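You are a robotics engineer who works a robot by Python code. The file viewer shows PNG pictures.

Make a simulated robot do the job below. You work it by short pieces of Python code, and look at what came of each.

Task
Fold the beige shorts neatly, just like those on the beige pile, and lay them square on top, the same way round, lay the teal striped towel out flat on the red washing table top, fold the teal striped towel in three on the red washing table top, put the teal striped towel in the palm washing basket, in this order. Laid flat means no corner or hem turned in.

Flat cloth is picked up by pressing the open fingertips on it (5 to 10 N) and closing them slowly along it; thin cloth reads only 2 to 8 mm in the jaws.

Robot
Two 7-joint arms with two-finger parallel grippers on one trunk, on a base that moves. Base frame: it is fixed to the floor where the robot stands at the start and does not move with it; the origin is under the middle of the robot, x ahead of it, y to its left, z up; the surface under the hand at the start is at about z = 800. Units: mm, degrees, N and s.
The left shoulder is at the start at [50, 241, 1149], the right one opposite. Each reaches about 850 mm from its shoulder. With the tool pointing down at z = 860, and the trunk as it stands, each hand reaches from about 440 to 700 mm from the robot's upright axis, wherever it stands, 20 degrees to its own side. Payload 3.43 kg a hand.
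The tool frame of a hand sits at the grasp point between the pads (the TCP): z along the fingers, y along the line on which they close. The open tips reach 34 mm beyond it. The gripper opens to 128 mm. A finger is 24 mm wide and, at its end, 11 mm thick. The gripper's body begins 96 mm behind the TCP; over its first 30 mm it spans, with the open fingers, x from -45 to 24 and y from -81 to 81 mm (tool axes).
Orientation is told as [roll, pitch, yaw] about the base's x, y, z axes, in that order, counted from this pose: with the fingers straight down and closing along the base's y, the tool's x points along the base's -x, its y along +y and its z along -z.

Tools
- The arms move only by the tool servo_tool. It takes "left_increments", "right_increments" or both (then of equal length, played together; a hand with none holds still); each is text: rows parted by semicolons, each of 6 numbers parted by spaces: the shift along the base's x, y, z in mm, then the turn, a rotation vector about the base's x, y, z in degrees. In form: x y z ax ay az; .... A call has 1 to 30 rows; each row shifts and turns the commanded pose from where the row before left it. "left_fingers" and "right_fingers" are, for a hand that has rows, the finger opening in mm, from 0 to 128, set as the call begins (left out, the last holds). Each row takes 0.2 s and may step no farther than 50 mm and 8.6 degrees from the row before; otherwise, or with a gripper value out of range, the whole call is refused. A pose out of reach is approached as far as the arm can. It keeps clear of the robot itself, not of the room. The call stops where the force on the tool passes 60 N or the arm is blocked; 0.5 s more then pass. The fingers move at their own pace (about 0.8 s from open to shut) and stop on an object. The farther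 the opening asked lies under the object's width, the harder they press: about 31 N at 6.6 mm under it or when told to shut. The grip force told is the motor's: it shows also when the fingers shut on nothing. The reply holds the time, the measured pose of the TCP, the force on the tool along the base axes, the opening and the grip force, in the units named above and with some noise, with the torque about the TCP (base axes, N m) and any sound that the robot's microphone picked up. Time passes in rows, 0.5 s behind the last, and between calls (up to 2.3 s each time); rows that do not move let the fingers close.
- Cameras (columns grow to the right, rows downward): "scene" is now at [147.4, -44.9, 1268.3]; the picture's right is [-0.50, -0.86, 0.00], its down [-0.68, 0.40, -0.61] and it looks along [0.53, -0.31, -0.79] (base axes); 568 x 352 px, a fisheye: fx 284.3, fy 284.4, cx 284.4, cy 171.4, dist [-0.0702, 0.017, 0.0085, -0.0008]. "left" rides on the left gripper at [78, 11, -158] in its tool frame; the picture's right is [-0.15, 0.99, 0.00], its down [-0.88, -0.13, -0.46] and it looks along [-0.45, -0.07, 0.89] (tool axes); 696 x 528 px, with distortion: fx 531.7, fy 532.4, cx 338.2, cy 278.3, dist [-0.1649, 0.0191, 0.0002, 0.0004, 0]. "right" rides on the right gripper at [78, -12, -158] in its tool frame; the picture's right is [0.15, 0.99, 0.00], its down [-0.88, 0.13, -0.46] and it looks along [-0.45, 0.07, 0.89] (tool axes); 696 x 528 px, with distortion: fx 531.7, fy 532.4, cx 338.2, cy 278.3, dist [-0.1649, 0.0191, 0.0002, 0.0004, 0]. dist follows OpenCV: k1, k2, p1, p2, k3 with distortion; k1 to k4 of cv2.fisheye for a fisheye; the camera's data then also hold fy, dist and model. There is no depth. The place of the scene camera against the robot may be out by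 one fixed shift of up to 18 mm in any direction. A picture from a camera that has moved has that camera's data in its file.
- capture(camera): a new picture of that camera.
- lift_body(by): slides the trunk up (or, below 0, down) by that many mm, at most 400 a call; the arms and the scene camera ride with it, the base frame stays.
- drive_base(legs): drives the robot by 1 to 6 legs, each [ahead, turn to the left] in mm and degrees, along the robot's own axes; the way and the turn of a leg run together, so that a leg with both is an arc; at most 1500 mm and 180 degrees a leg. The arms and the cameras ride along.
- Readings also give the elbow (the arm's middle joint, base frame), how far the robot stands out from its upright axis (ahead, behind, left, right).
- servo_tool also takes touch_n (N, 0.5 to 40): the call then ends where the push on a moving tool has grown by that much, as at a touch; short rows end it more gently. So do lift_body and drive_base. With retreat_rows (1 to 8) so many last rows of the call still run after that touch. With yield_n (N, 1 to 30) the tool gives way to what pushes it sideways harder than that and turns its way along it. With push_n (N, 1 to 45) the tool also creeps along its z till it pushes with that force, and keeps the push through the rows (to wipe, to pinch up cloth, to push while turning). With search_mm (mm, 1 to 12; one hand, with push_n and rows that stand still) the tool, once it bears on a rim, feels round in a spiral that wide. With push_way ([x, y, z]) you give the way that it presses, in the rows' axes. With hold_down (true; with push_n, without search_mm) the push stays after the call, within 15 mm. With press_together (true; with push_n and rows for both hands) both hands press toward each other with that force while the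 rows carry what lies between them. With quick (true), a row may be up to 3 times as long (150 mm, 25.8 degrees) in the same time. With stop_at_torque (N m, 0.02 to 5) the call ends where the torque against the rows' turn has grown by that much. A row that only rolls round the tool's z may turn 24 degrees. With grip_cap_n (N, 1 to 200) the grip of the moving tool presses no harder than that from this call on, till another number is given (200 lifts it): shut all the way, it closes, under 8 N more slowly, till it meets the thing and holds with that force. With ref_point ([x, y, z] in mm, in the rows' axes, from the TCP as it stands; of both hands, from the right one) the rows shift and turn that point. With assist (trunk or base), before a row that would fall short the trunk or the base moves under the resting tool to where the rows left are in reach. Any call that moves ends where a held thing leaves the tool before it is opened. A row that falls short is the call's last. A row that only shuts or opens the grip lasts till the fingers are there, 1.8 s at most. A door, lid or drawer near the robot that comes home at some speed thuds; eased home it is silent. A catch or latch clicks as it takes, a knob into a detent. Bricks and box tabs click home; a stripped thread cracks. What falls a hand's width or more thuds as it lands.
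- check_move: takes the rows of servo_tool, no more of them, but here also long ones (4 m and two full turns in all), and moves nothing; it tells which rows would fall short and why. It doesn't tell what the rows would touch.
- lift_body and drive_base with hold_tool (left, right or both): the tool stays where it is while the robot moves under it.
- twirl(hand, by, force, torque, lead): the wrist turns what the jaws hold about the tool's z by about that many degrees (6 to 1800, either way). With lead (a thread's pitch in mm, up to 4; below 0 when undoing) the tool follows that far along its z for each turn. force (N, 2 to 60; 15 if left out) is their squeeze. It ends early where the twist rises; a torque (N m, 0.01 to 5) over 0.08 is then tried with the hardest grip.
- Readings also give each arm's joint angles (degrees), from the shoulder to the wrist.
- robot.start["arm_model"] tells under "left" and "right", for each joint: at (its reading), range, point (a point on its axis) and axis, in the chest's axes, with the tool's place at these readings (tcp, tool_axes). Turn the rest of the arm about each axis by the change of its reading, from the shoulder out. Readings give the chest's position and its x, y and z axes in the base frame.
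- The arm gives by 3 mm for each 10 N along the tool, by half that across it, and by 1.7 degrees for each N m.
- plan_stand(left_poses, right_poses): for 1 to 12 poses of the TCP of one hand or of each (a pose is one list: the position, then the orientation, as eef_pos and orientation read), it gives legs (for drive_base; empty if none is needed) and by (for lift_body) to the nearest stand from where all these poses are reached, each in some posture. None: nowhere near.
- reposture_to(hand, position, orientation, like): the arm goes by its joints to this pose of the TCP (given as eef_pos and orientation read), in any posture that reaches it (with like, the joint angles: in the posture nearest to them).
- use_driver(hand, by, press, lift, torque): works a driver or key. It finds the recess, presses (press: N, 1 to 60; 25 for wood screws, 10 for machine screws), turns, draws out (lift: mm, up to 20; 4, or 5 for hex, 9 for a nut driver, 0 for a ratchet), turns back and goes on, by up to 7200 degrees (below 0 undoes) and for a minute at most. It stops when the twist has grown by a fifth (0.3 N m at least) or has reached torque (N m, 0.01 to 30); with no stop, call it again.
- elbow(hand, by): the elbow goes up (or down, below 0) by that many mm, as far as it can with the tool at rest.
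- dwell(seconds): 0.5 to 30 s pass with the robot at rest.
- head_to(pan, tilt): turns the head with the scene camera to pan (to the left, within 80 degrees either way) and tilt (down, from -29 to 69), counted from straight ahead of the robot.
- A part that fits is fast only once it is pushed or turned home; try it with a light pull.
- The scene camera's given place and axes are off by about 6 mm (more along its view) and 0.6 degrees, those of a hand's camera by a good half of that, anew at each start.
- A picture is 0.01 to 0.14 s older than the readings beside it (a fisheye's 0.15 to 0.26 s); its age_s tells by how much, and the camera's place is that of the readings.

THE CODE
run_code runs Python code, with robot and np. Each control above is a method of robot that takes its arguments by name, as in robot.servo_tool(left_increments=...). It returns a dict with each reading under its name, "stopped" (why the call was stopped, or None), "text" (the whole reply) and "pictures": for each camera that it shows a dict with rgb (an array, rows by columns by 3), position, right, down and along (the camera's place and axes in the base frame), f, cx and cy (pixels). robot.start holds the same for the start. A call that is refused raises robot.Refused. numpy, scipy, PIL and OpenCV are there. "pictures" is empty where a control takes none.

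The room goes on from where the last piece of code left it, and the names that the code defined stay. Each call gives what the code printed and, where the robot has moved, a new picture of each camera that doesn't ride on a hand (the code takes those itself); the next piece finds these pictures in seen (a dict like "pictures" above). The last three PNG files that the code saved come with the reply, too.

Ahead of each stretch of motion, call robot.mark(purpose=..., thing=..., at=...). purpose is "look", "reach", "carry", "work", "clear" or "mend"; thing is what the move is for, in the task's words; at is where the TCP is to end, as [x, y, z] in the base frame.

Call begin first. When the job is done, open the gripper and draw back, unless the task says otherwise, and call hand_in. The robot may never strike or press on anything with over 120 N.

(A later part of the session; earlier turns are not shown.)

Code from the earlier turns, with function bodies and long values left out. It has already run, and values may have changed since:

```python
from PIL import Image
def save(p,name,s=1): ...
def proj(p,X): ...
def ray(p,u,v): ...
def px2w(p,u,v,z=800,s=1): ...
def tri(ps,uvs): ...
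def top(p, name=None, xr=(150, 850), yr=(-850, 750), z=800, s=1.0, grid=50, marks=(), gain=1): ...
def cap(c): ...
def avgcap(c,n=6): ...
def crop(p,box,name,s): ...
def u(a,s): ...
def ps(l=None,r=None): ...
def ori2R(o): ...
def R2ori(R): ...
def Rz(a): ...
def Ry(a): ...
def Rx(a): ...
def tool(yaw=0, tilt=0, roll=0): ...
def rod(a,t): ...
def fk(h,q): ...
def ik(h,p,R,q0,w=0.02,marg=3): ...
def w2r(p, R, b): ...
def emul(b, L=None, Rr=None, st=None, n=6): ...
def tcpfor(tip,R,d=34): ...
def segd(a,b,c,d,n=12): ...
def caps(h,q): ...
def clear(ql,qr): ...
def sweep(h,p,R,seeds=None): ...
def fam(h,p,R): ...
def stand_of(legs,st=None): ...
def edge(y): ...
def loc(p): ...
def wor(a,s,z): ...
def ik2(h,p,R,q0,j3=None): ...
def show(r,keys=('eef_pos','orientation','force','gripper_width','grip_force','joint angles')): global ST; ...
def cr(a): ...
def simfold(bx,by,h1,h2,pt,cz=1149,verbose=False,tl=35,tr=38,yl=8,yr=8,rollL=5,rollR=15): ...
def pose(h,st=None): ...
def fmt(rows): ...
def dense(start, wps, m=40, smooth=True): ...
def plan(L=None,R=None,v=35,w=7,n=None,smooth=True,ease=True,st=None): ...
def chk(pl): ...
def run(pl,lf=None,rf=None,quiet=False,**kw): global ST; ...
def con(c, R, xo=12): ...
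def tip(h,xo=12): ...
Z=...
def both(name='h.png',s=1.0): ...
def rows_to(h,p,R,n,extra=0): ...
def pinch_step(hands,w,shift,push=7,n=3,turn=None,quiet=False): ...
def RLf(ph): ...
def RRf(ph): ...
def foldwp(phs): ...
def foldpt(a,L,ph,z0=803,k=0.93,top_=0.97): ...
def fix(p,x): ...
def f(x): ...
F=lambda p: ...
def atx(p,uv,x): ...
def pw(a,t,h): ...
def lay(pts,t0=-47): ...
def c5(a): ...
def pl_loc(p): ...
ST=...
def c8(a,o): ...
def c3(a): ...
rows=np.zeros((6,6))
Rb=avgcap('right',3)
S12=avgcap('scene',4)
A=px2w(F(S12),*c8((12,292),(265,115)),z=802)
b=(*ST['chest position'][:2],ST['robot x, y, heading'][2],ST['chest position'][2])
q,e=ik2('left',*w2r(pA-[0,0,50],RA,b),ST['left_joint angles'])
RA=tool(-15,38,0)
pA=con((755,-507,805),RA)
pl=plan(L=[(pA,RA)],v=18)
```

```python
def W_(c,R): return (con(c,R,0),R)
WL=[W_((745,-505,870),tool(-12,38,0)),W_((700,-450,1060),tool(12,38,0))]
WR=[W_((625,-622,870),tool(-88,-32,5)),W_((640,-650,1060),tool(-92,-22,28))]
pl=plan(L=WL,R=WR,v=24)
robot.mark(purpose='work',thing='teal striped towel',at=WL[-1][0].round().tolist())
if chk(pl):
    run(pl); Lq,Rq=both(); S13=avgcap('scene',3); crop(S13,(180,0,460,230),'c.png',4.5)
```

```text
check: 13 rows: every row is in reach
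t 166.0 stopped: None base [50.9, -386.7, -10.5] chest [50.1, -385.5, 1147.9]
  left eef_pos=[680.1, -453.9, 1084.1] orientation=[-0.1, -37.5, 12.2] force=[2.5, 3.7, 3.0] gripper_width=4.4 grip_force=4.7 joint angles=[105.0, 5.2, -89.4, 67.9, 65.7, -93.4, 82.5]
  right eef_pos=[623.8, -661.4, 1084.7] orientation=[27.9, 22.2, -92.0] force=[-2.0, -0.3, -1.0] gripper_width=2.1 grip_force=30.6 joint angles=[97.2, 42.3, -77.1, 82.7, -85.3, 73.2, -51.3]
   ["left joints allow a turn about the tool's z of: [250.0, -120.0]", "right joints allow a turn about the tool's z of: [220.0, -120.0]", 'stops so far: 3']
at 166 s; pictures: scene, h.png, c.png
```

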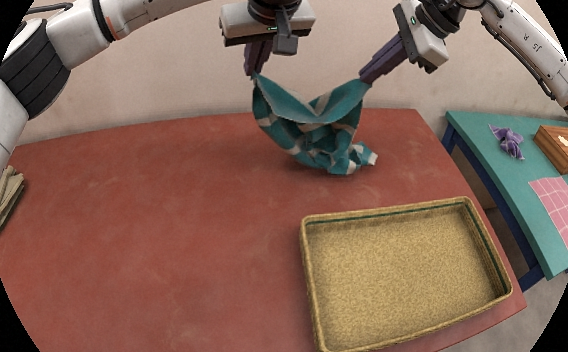

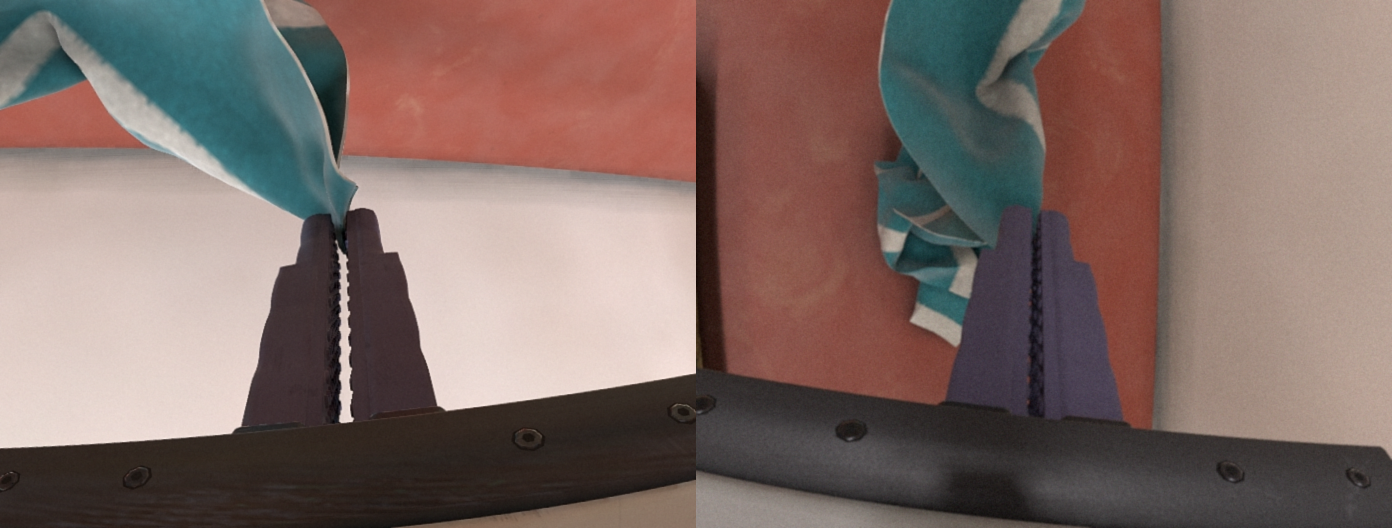

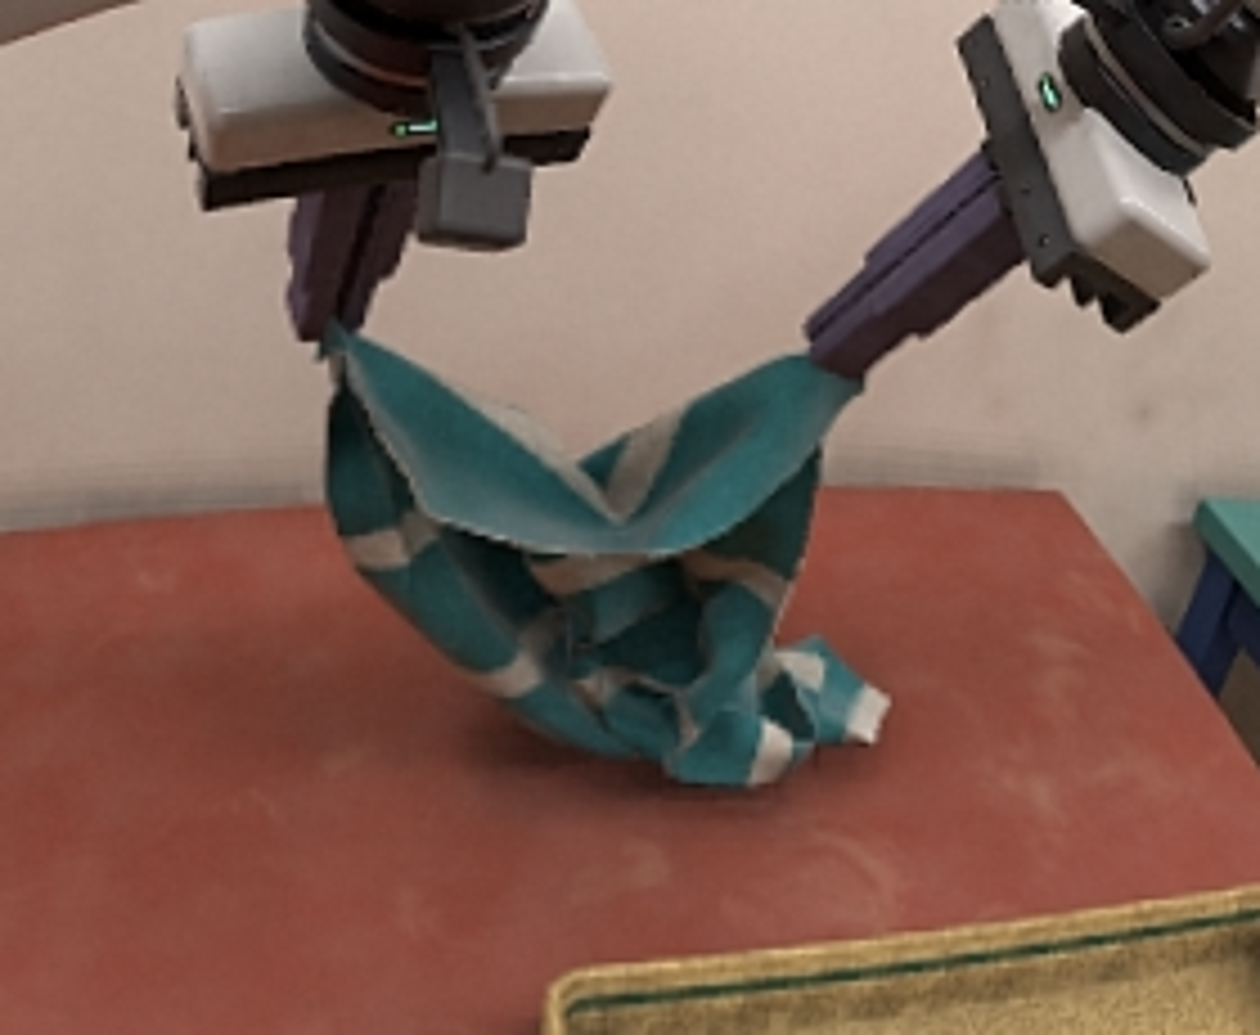

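```python
WL=[W_((690,-380,1190),tool(20,42,-8)),W_((680,-270,1320),tool(25,48,-12))]
WR=[W_((655,-615,1190),tool(-93,-20,38)),W_((658,-530,1320),tool(-94,-18,46))]
pl=plan(L=WL,R=WR,v=26)
robot.mark(purpose='work',thing='teal striped towel',at=WL[-1][0].round().tolist())
if chk(pl):
    run(pl,lf=0)
    r=robot.head_to(pan=8,tilt=27); ST=r
    Lq,Rq=both(); S13=avgcap('scene',3); crop(S13,(130,0,440,300),'c.png',3.5)
```

```text
check: 14 rows: every row is in reach
t 169.7 stopped: None base [50.9, -386.7, -10.5] chest [50.0, -385.8, 1147.8]
  left eef_pos=[654.7, -274.4, 1342.5] orientation=[-12.1, -48.0, 24.9] force=[1.5, 3.0, 2.3] gripper_width=4.7 grip_force=4.3 joint angles=[127.5, 27.5, -78.7, 76.0, 69.8, -104.7, 69.2]
  right eef_pos=[632.3, -535.4, 1341.6] orientation=[46.3, 18.0, -94.3] force=[-2.0, 0.7, 0.5] gripper_width=1.8 grip_force=30.9 joint angles=[124.1, 16.8, -75.1, 65.0, -94.0, 82.7, -35.4]
   ["left joints allow a turn about the tool's z of: [240.0, -100.0]", "right joints allow a turn about the tool's z of: [210.0, -130.0]", 'stops so far: 3']
at 172 s; pictures: scene, h.png, c.png
```

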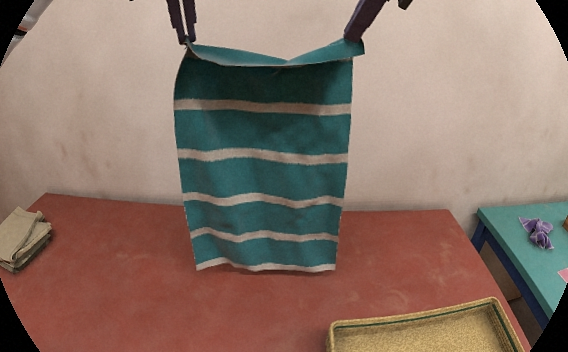

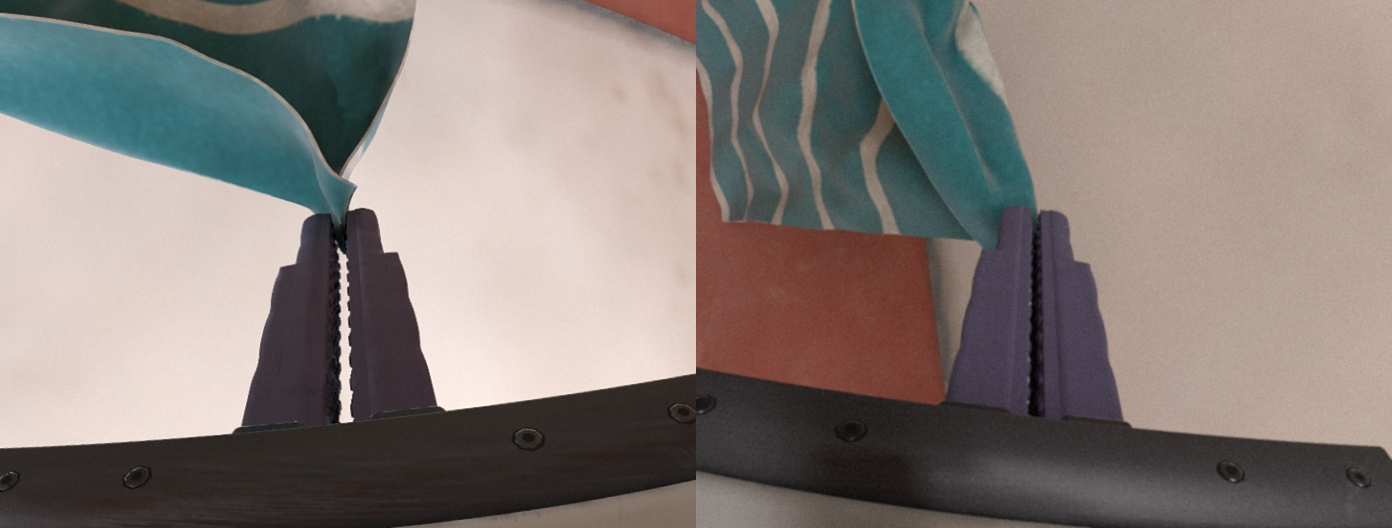

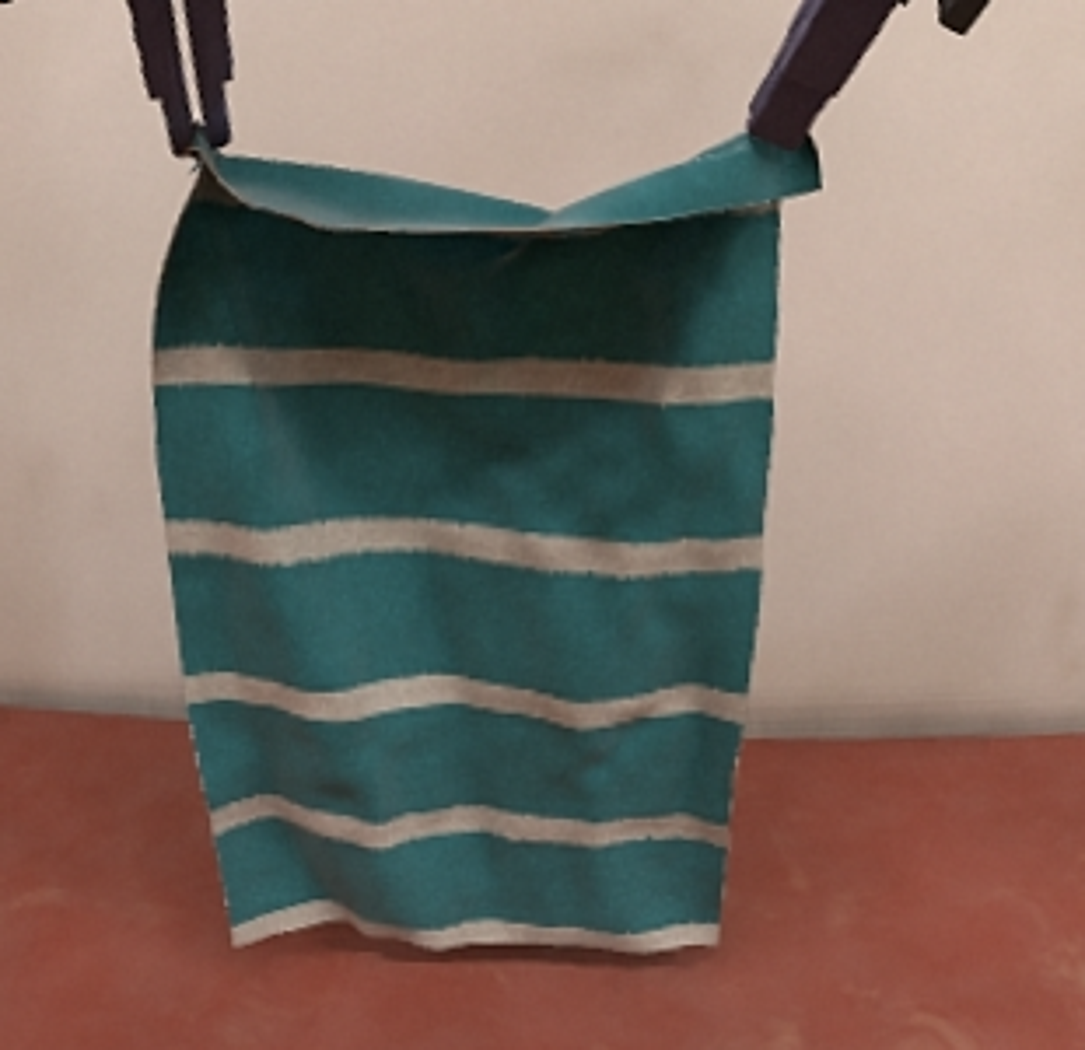

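```python
def c35(a): return (130+(a[0]+.5)/3.5-.5,(a[1]+.5)/3.5-.5)
def onplane(p,uv,P0,n):
    d=ray(p,*uv); t=(np.array(P0)-p['position'])@n/(d@n); return (p['position']+t*d).round()
tl,tr=tip('left',0),tip('right',0); print(tl,tr,np.linalg.norm(tl-tr))
n=np.cross(tl-tr,[0,0,1]); n/=np.linalg.norm(n)
for nm,a in dict(s2l=(155,366),s2r=(773,380),s3l=(166,535),s3r=(763,552),s4l=(186,687),s4r=(747,708),s5l=(214,822),s5r=(729,836),bl=(233,947),br=(717,945),cornerB=(821,187),mid=(520,232),s1r=(777,205)).items():
    print(nm,onplane(F(S13),c35(a),tl+[8,0,0],n))
print(tri([F(S13),Rq],[c35((717,945)),(723-696,221)]), tri([F(S13),Rq],[c35((747,708)),(830-696,228)]))
```

```text
[ 680.2 -270.6 1320. ] [ 657.9 -530.2 1319.1] 260.5575944009309
s2l [ 691. -236. 1207.]
s2r [ 665. -535. 1199.]
s3l [ 692. -230. 1116.]
s3r [ 665. -537. 1111.]
s4l [ 692. -225. 1021.]
s4r [ 665. -539. 1019.]
s5l [ 692. -224.  921.]
s5r [ 665. -539.  927.]
bl [ 693. -212.  803.]
br [ 665. -543.  830.]
cornerB [ 664. -552. 1293.]
mid [ 676. -417. 1266.]
s1r [ 666. -532. 1283.]
(array([ 665.1, -543.9,  829.9]), [0.9, 0.9]) (array([ 725.1, -559.4,  978.4]), [2.6, 2.6])
at 172 s; pictures: none, as the robot has not moved
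```

```python
T0=np.array([224.,-255.]); ta=np.radians(-4.5); tx_=np.array([np.cos(ta),np.sin(ta)]); ty_=np.array([-tx_[1],tx_[0]])
def tw(a,t,h): return np.r_[T0+a*tx_+t*ty_,800+h]
def tloc(p): d=np.array(p[:2])-T0; return np.round([d@tx_,d@ty_])
print(tloc(tl),tloc(tr))
def spread(pts,half=142):
    WL=[];WR=[]
    for a,h,k in pts:
        RL=tool(np.interp(k,[-10,70],[40,12]),k+2,np.interp(k,[-10,70],[0,-12])); RR=tool(-94.5,np.interp(k,[-10,70],[-8,-22]),k)
        WL.append(W_(tw(a-3,half,h),RL)); WR.append(W_(tw(a+3,-half,h),RR))
    return WL,WR
lp=[(560,545,62),(640,538,73),(622,505,69),(582,474,62),(500,400,52),(300,210,28),(135,58,0),(74,12,-14)]
WL,WR=spread(lp)
for b in [(50,-385.8,-10.5,1148),(66,-388,-4.5,1148)]:
    ql,qr=ST['left_joint angles'],ST['right_joint angles']
    for a,c in zip(WL,WR):
        ql,el=ik2('left',*w2r(*a,b),ql); qr,er=ik2('right',*w2r(*c,b),qr); print(ql.round(),round(el),qr.round(),round(er),round(clear(ql,qr)))
    print(emul(b,WL,WR))
```

```text
[456.  20.] [ 454. -240.]
[122.  43. -81.  74.  61. -79.  46.] 0 [ 123.   -9.  -82.   33. -105.   62.  -35.] 0 106
[115.  41. -82.  66.  53. -58.  43.] 0 [ 117.  -20.  -89.   11. -107.   43.  -38.] 12 107
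[114.  44. -83.  73.  54. -62.  47.] 0 [ 117.  -15.  -90.   23. -107.   48.  -33.] 0 104
[115.  47. -83.  81.  57. -73.  52.] 0 [ 118.   -4.  -91.   44. -106.   55.  -25.] 0 106
[115.  55. -84. 100.  61. -86.  65.] 0 [ 119.    8.  -92.   73. -104.   63.  -14.] 0 109
[109.  72. -89. 134.  77. -98.  95.] 0 [114.  19. -97. 111. -97.  68.   5.] 0 119
[ 112.   88. -117.  141.   86.  -85.  100.] 20 [ 100.   14. -103.  119.  -88.   66.    8.] 0 137
[ 111.   99. -129.  141.   87.  -81.   92.] 9 [  91.   12. -106.  116.  -82.   66.    2.] 0 157
left hand would fall short: row 7, 8 (row 7: joint 4 at its end (1 is at the shoulder); short by 63.0 mm and 9.0 degrees; another posture of the arm reaches the last pose; with assist the robot looks for a place from which the rows are in reach)
right hand would fall short: row 2 (row 2: the arm would meet the robot's body; short by 43.0 mm and 7.0 degrees; another posture of the arm reaches the last pose; with assist the robot looks for a place from which the rows are in reach)
[121.  36. -80.  72.  62. -77.  46.] 0 [ 123.    5.  -82.   53. -111.   69.  -24.] 0 106
[114.  34. -81.  63.  54. -56.  43.] 0 [ 118.   -3.  -88.   38. -121.   53.  -21.] 0 100
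[113.  37. -82.  70.  55. -61.  47.] 0 [ 117.    3.  -88.   50. -120.   57.  -17.] 0 104
[114.  40. -82.  79.  57. -71.  52.] 0 [ 117.    9.  -87.   62. -115.   63.  -17.] 0 106
[114.  48. -83.  98.  62. -84.  65.] 0 [ 116.   18.  -87.   84. -111.   71.   -9.] 0 109
[108.  64. -88. 133.  77. -97.  95.] 0 [ 110.   26.  -91.  119. -100.   77.   11.] 0 119
[ 105.   79. -111.  141.   86.  -83.  102.] 15 [ 94.  21. -99. 127. -94.  72.  16.] 0 137
[ 102.   89. -121.  141.   88.  -77.   95.] 4 [  86.   19. -102.  123.  -89.   70.   11.] 0 154
left hand would fall short: row 7 (row 7: joint 4 at its end (1 is at the shoulder); short by 12.0 mm and 1.0 degrees; another posture of the arm reaches the last pose; with assist the robot looks for a place from which the rows are in reach)
at 172 s; pictures: scene
```

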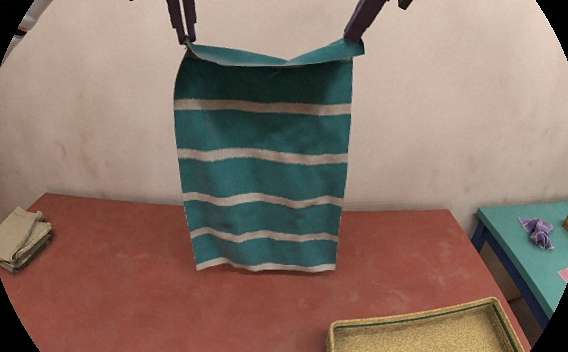

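```python
robot.mark(purpose='work',thing='teal striped towel',at=spread([(330,237,30)])[0][0][0].round().tolist())
r=robot.drive_base(legs=[[15,6.3]]); show(r)
WL,WR=spread([(560,548,62),(640,540,73)]); pl=plan(L=WL,R=WR,v=22)
if not r['stopped'] and chk(pl):
    run(pl); Lq,Rq=both(); S13=avgcap('scene',3); crop(S13,(130,0,440,300),'c.png',3.5)
```

```text
t 173.5 stopped: None base [67.1, -386.1, -4.1] chest [64.2, -387.9, 1147.8]
  left eef_pos=[653.4, -213.3, 1342.5] orientation=[-12.1, -48.0, 31.0] force=[0.8, 2.7, 2.3] gripper_width=4.4 grip_force=4.4 joint angles=[127.5, 27.5, -78.7, 76.1, 69.8, -104.7, 69.2]
  right eef_pos=[659.3, -474.7, 1341.9] orientation=[45.8, 17.7, -88.3] force=[-1.2, 0.5, 0.1] gripper_width=1.8 grip_force=30.7 joint angles=[124.3, 16.2, -75.1, 64.0, -93.7, 83.2, -36.1]
   ['stops so far: 3']
check: 11 rows: every row is in reach
t 176.9 stopped: None base [67.1, -386.1, -4.1] chest [64.3, -387.9, 1148.3]
  left eef_pos=[836.6, -163.3, 1348.7] orientation=[-11.5, -75.0, 11.2] force=[-0.6, 2.8, 4.8] gripper_width=4.7 grip_force=4.9 joint angles=[113.2, 33.0, -79.2, 62.4, 53.6, -56.8, 41.8]
  right eef_pos=[820.6, -447.5, 1348.8] orientation=[73.1, 22.1, -94.4] force=[-1.9, 1.8, 1.3] gripper_width=1.8 grip_force=31.4 joint angles=[117.8, -2.6, -87.6, 37.7, -120.7, 53.1, -21.6]
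   ["left joints allow a turn about the tool's z of: [220.0, -190.0]", "right joints allow a turn about the tool's z of: [210.0, -150.0]", 'stops so far: 3']
at 180 s; pictures: scene, h.png, c.png
```

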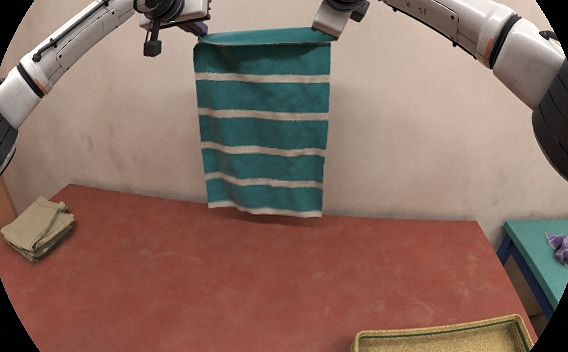

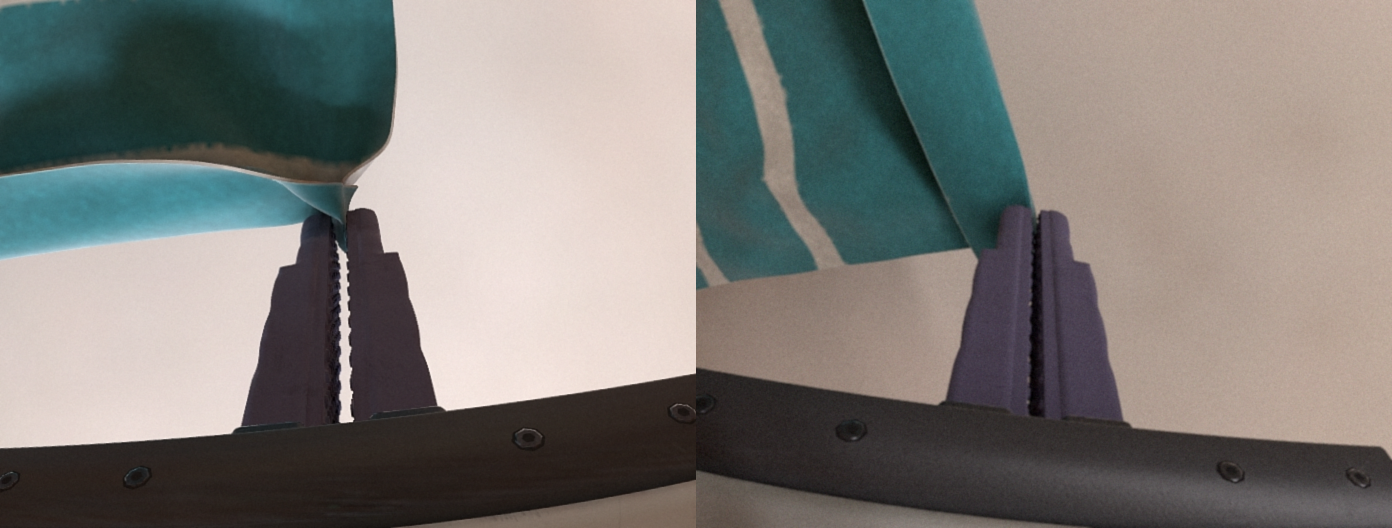

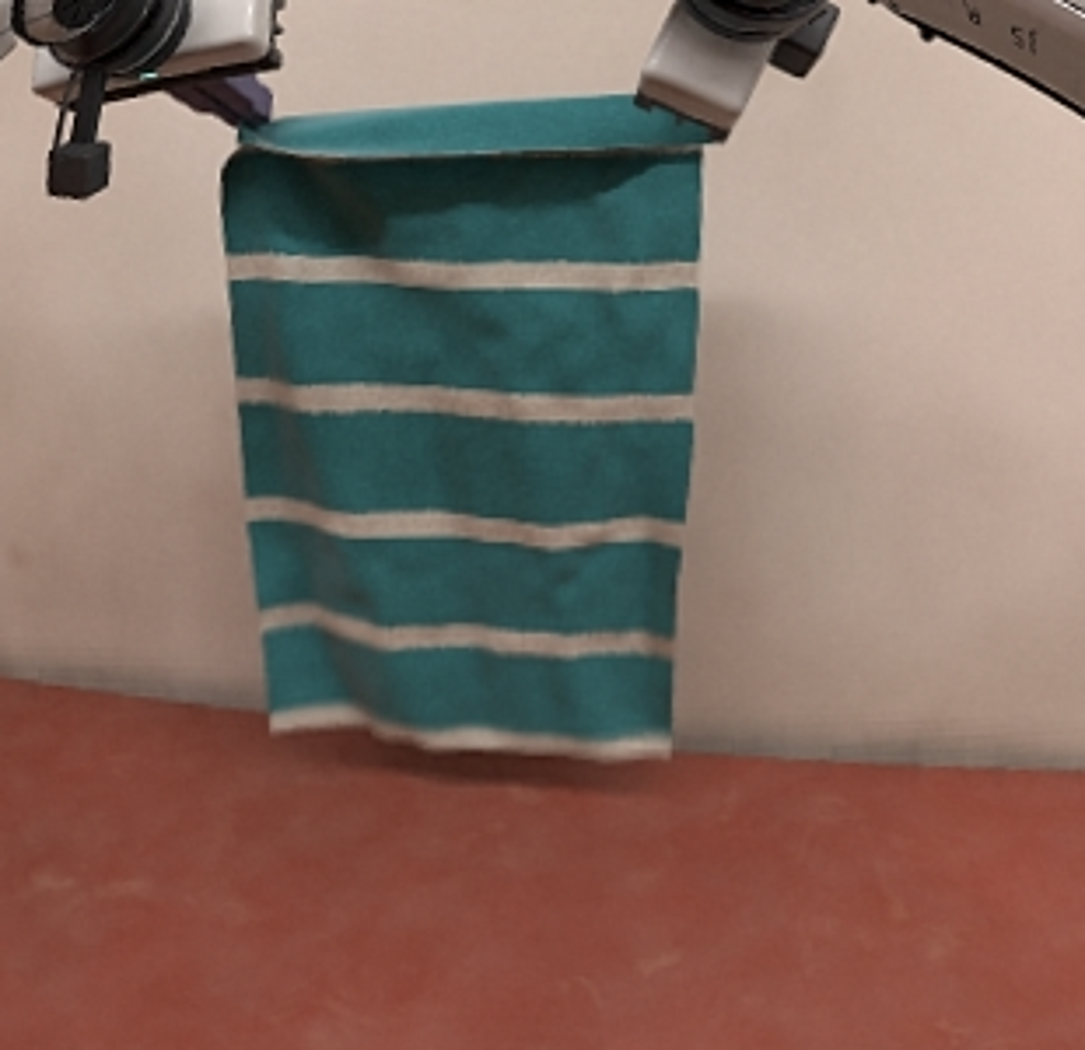

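```python
P0=tw(648,0,0); n=np.r_[tx_,0]
zs=[onplane(F(S13),c35(a),P0,n) for a in [(272,733),(470,752),(668,758)]]; print(zs,[tloc(z) for z in zs])
hb=np.mean([z[2] for z in zs])-800; Lh=540-hb; print('hang',Lh)
pts=[(636,Lh+4,70),(596,Lh-26,63),(510,Lh-98,53),(335,Lh-262,30)]
WL,WR=spread(pts); pl=plan(L=WL,R=WR,v=26)
if chk(pl):
    run(pl); r=robot.head_to(pan=12,tilt=50); ST=r
    Lq,Rq=both(); S13=avgcap('scene',3); save(S13,'s.png',2.2)
```

```text
[array([ 884., -129.,  853.]), array([ 871., -297.,  855.]), array([ 859., -450.,  864.])] [array([648., 177.]), array([648.,   9.]), array([ 648., -145.])]
hang 482.66666666666663
check: 18 rows: every row is in reach
t 185.4 stopped: None base [67.1, -386.1, -4.1] chest [64.4, -387.8, 1147.9]
  left eef_pos=[548.4, -144.1, 1048.7] orientation=[-5.8, -32.3, 26.1] force=[0.3, 1.6, 2.8] gripper_width=4.4 grip_force=4.5 joint angles=[103.7, 60.7, -84.3, 126.5, 73.1, -96.8, 91.3]
  right eef_pos=[532.7, -430.4, 1048.7] orientation=[30.1, 14.8, -94.6] force=[-0.4, 0.6, 0.6] gripper_width=1.8 grip_force=31.3 joint angles=[107.1, 25.8, -89.0, 114.0, -103.1, 77.8, 5.8]
   ["left joints allow a turn about the tool's z of: [260.0, -80.0]", "right joints allow a turn about the tool's z of: [170.0, -180.0]", 'stops so far: 3']
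at 187 s; pictures: scene, h.png, s.png
```

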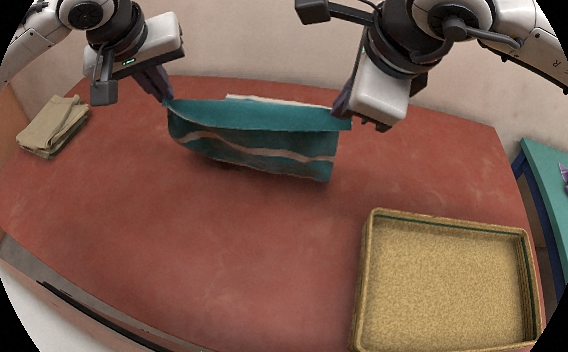

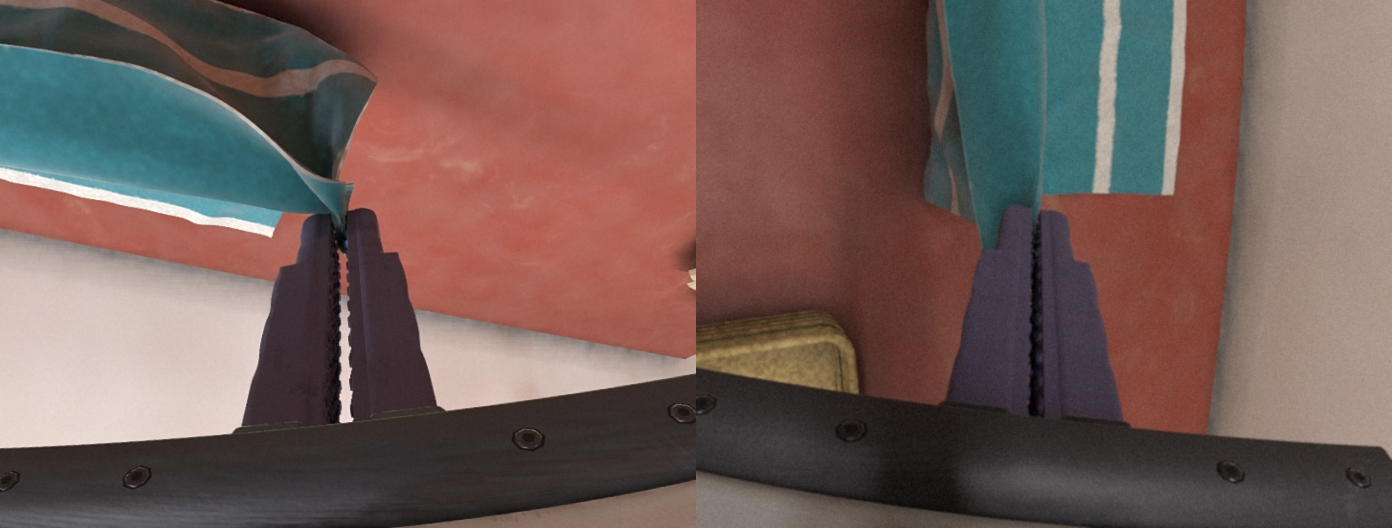

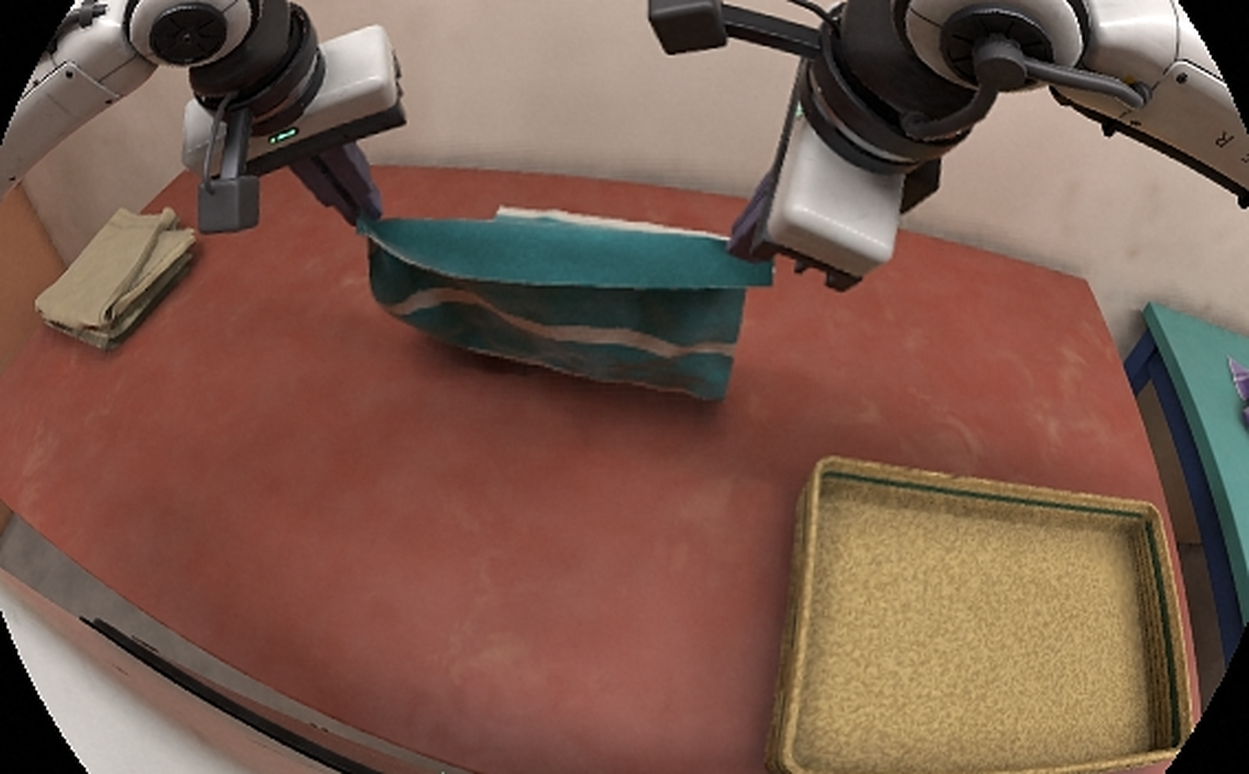

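```python
print(tloc(px2w(Rq,1173-696,194,803)),tloc(px2w(Lq,272,237,803)))
r=robot.drive_base(legs=[[-130,0]],hold_tool='both'); show(r)
def spread(pts,half=142):
    WL=[];WR=[]
    for a,h,k in pts:
        RL=tool(np.interp(k,[-25,70],[42,12]),k+2,np.interp(k,[-10,70],[0,-12])); RR=tool(-94.5,np.interp(k,[-10,70],[-10,-22]),k)
        WL.append(W_(tw(a-3,half,h),RL)); WR.append(W_(tw(a+3,-half,h),RR))
    return WL,WR
WL,WR=spread([(220,128,8),(105,48,-22)]); pl=plan(L=WL,R=WR,v=24)
robot.mark(purpose='work',thing='teal striped towel',at=WL[-1][0].round().tolist())
if chk(pl):
    run(pl); Lq,Rq=both(); S13=avgcap('scene',3); save(S13,'s.png',2.2)
```

```text
[ 639. -156.] [657. 181.]
t 190.2 stopped: None base [-59.7, -379.8, -4.2] chest [-63.5, -378.1, 1147.0]
  left eef_pos=[551.1, -144.9, 1049.2] orientation=[-5.8, -32.2, 25.9] force=[-0.7, 1.7, 0.5] gripper_width=4.4 grip_force=4.6 joint angles=[100.8, 46.6, -86.6, 96.3, 68.3, -88.4, 77.0]
  right eef_pos=[535.0, -430.5, 1049.6] orientation=[30.1, 14.8, -94.6] force=[-1.8, 0.4, -0.8] gripper_width=1.8 grip_force=31.0 joint angles=[102.5, 18.8, -89.3, 84.1, -101.5, 71.5, -17.3]
   ['stops so far: 3']
check: 13 rows: every row is in reach
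t 193.6 stopped: None base [-59.8, -379.8, -4.2] chest [-63.6, -377.9, 1148.4]
  left eef_pos=[345.8, -113.3, 880.3] orientation=[0.1, 20.3, 41.0] force=[1.2, -0.4, 0.8] gripper_width=4.4 grip_force=4.6 joint angles=[79.6, 65.8, -85.4, 102.4, 104.8, -89.2, 81.2]
  right eef_pos=[332.1, -411.5, 879.3] orientation=[-22.1, 10.0, -94.4] force=[-0.1, 0.0, -0.4] gripper_width=1.8 grip_force=31.3 joint angles=[83.2, 16.3, -90.3, 83.2, -72.1, 87.2, -26.1]
   ["left joints allow a turn about the tool's z of: [250.0, -90.0]", "right joints allow a turn about the tool's z of: [230.0, -140.0]", 'stops so far: 3']
at 194 s; pictures: scene, h.png, s.png
```

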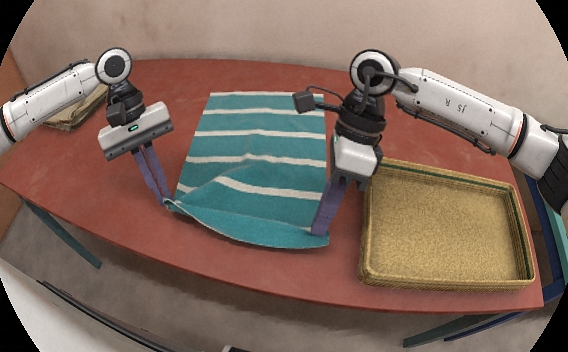

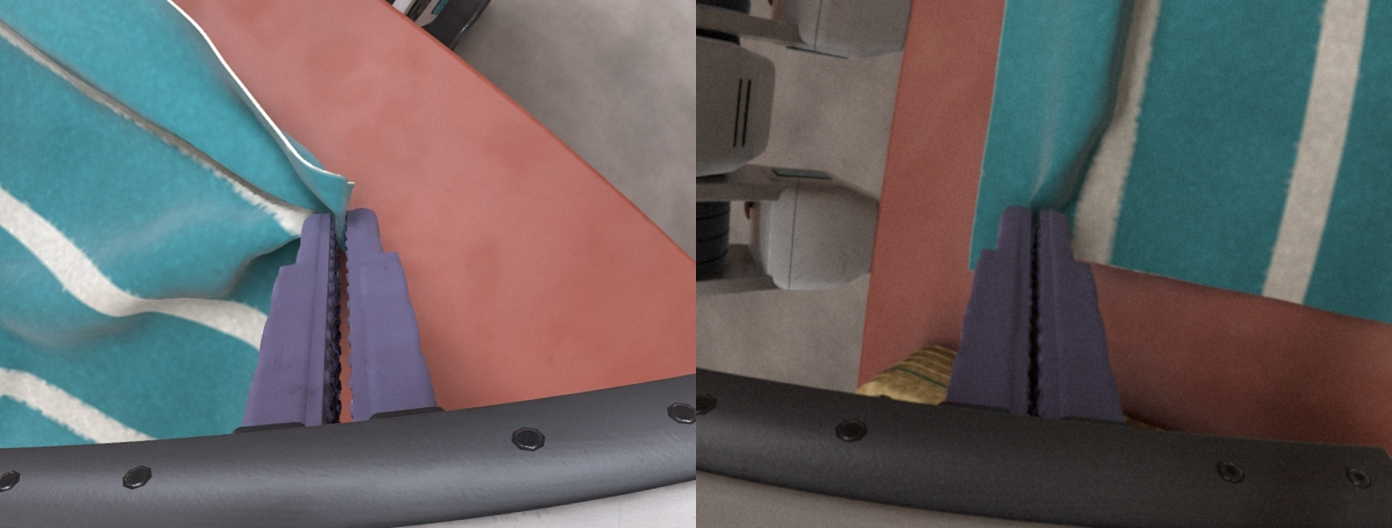

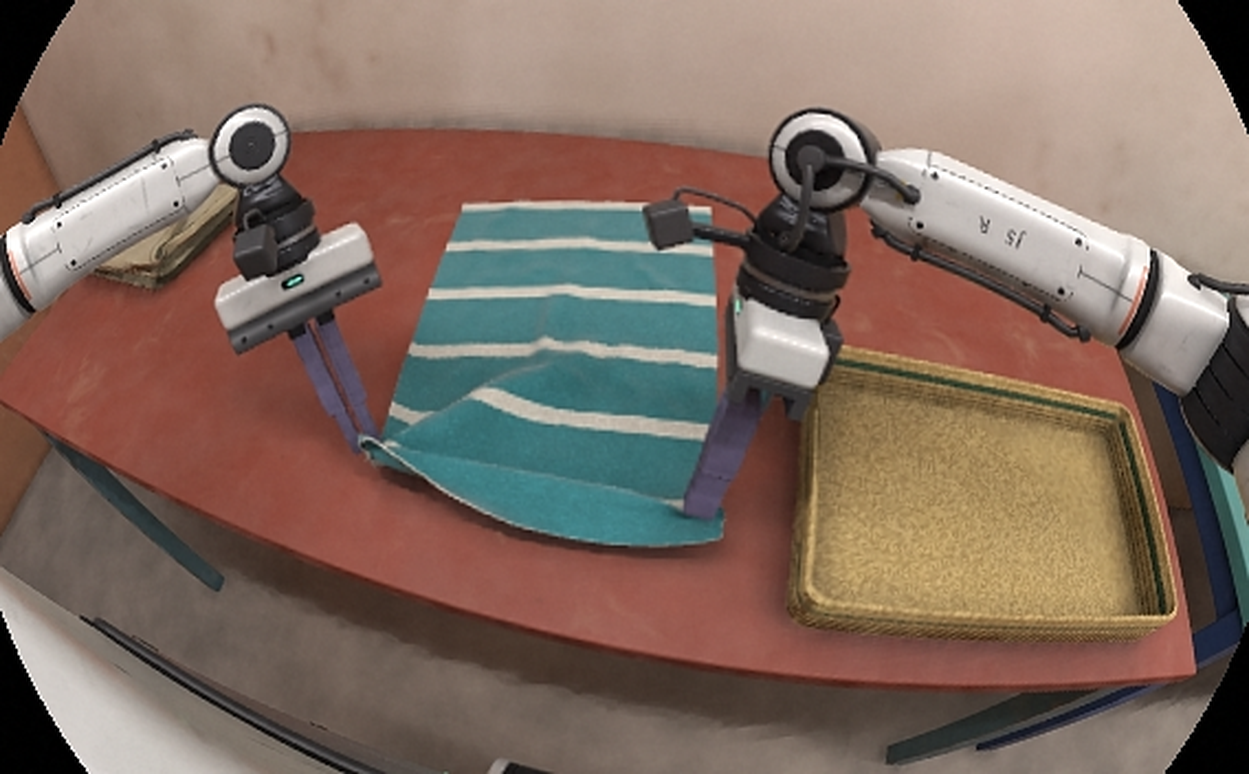

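```python
RL=tool(42,-15,0); RR=tool(-94.5,-10,-20)
WL=[W_(tw(70,141,34),RL),W_(tw(62,141,12),RL)]; WR=[W_(tw(103,-141,34),RR),W_(tw(94,-141,12),RR)]
pl=plan(L=WL,R=WR,v=14)
robot.mark(purpose='work',thing='teal striped towel',at=WL[-1][0].round().tolist())
if chk(pl):
    run(pl); Lq,Rq=both(); S13=avgcap('scene',3); crop(S13,(130,70,380,290),'c.png',4.5)
    top(F(S13),'t0.png',s=1.5,yr=(-560,0),xr=(200,920),z=803)
```

```text
check: 6 rows: every row is in reach
t 195.5 stopped: None base [-59.8, -379.8, -4.2] chest [-63.7, -378.1, 1148.4]
  left eef_pos=[303.0, -113.6, 844.5] orientation=[0.0, 14.6, 41.9] force=[0.9, 0.3, 0.0] gripper_width=4.4 grip_force=5.0 joint angles=[75.2, 71.8, -87.6, 116.0, 95.5, -81.6, 88.9]
  right eef_pos=[318.3, -409.5, 842.8] orientation=[-20.0, 10.0, -94.6] force=[0.5, -0.3, -0.2] gripper_width=1.8 grip_force=31.2 joint angles=[80.2, 17.5, -92.8, 87.6, -76.9, 82.0, -23.6]
   ["left joints allow a turn about the tool's z of: [260.0, -80.0]", "right joints allow a turn about the tool's z of: [230.0, -150.0]", 'stops so far: 3']
at 195 s; pictures: scene, h.png, c.png, t0.png
```

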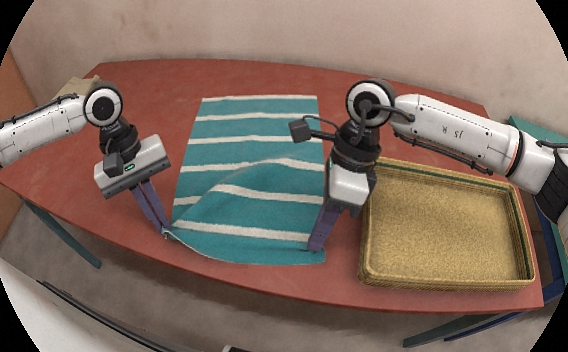

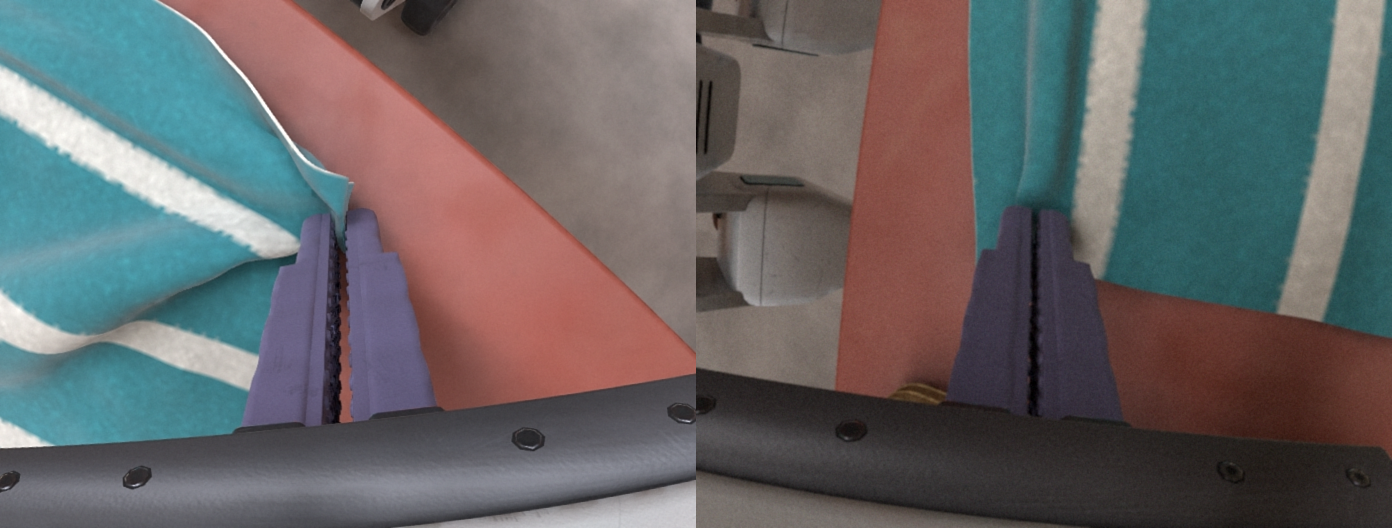

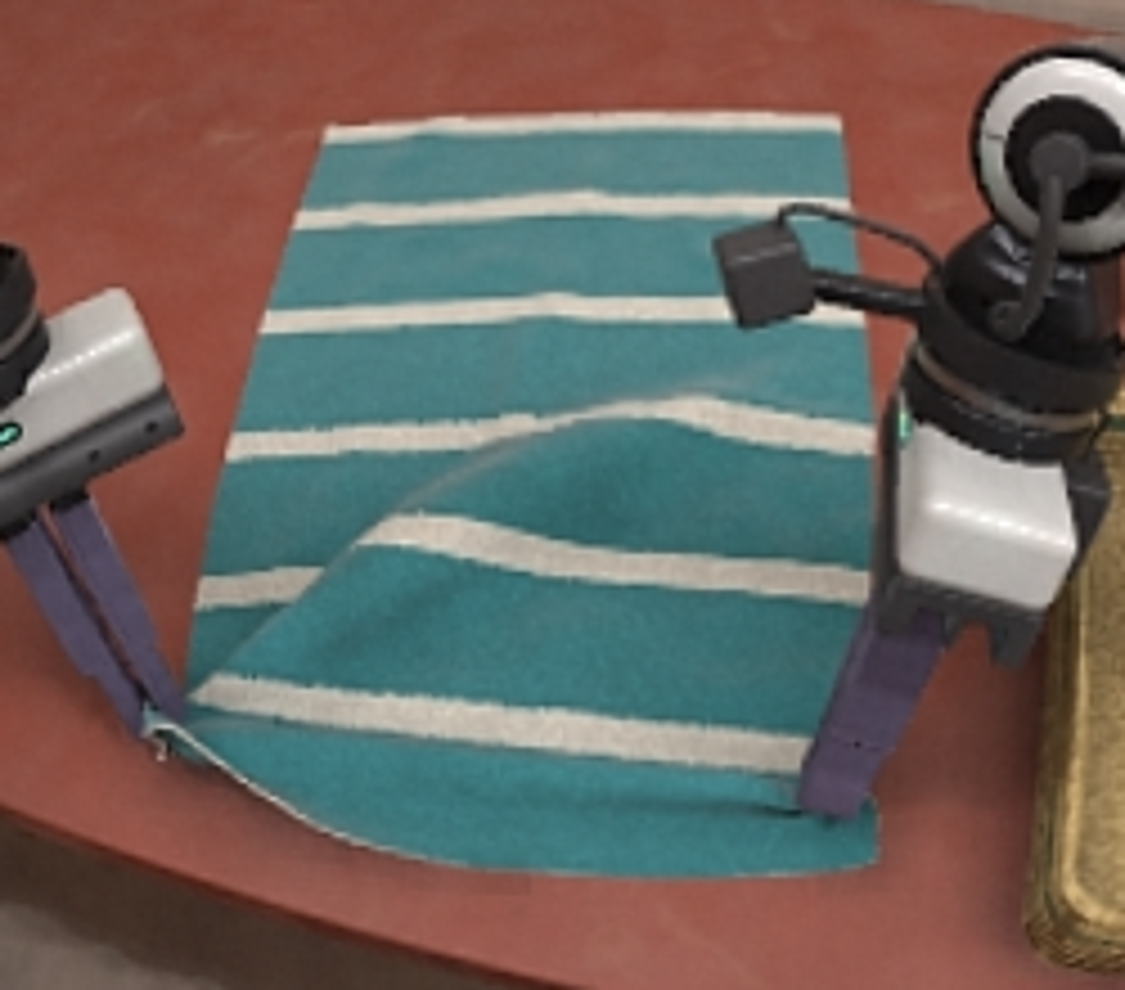

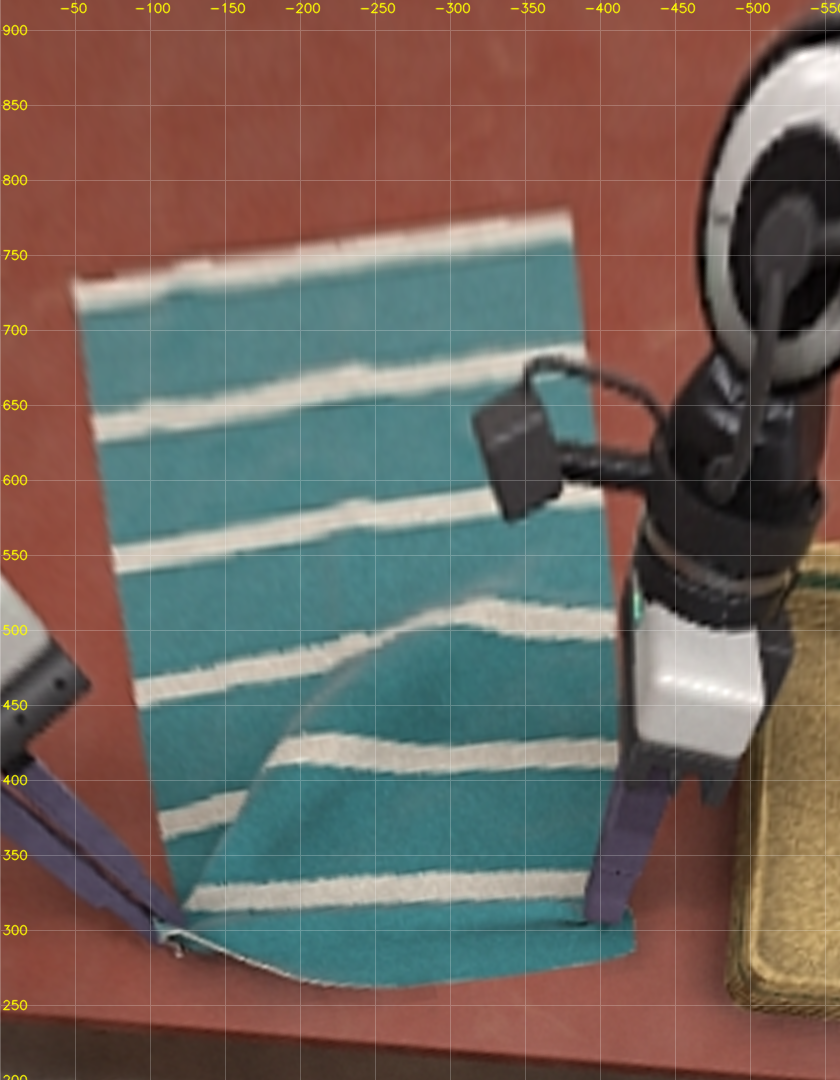

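```python
robot.mark(purpose='clear',thing='teal striped towel',at=(pose('left')[0]+[0,40,130]).round().tolist())
run({'left':Z(2),'right':Z(2)},lf=44,rf=44,quiet=True); both('h1.png')
pl_,Rl_=pose('left'); pr_,Rr_=pose('right')
WL=[(pl_+[0,5,45],Rl_),(np.array([300,-40,960.]),tool(-10,0,0))]; WR=[(pr_+[5,0,45],Rr_),(np.array([300,-480,975.]),tool(-94.5,0,0))]
pl=plan(L=WL,R=WR,v=30)
if chk(pl):
    run(pl); Lq,Rq=both(); S13=avgcap('scene',4); crop(S13,(130,70,380,290),'c.png',4.5)
    top(F(S13),'t0.png',s=1.5,yr=(-560,0),xr=(200,920),z=803)
```

```text
check: 11 rows: every row is in reach
t 199.0 stopped: None base [-59.8, -379.8, -4.2] chest [-63.7, -378.2, 1145.9]
  left eef_pos=[300.2, -40.4, 960.7] orientation=[0.0, 0.2, -10.1] force=[-0.7, -1.1, -0.9] gripper_width=44.5 grip_force=0.1 joint angles=[89.9, 83.7, -79.3, 125.1, 96.2, -98.8, 36.1]
  right eef_pos=[300.1, -480.9, 972.9] orientation=[0.0, 0.1, -94.5] force=[-0.6, 0.0, -0.4] gripper_width=44.2 grip_force=0.0 joint angles=[100.9, 28.7, -89.8, 113.9, -79.1, 91.0, -4.6]
   ["left joints allow a turn about the tool's z of: [200.0, -130.0]", "right joints allow a turn about the tool's z of: [180.0, -160.0]", 'stops so far: 3']
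at 199 s; pictures: scene, h.png, c.png, t0.png
```

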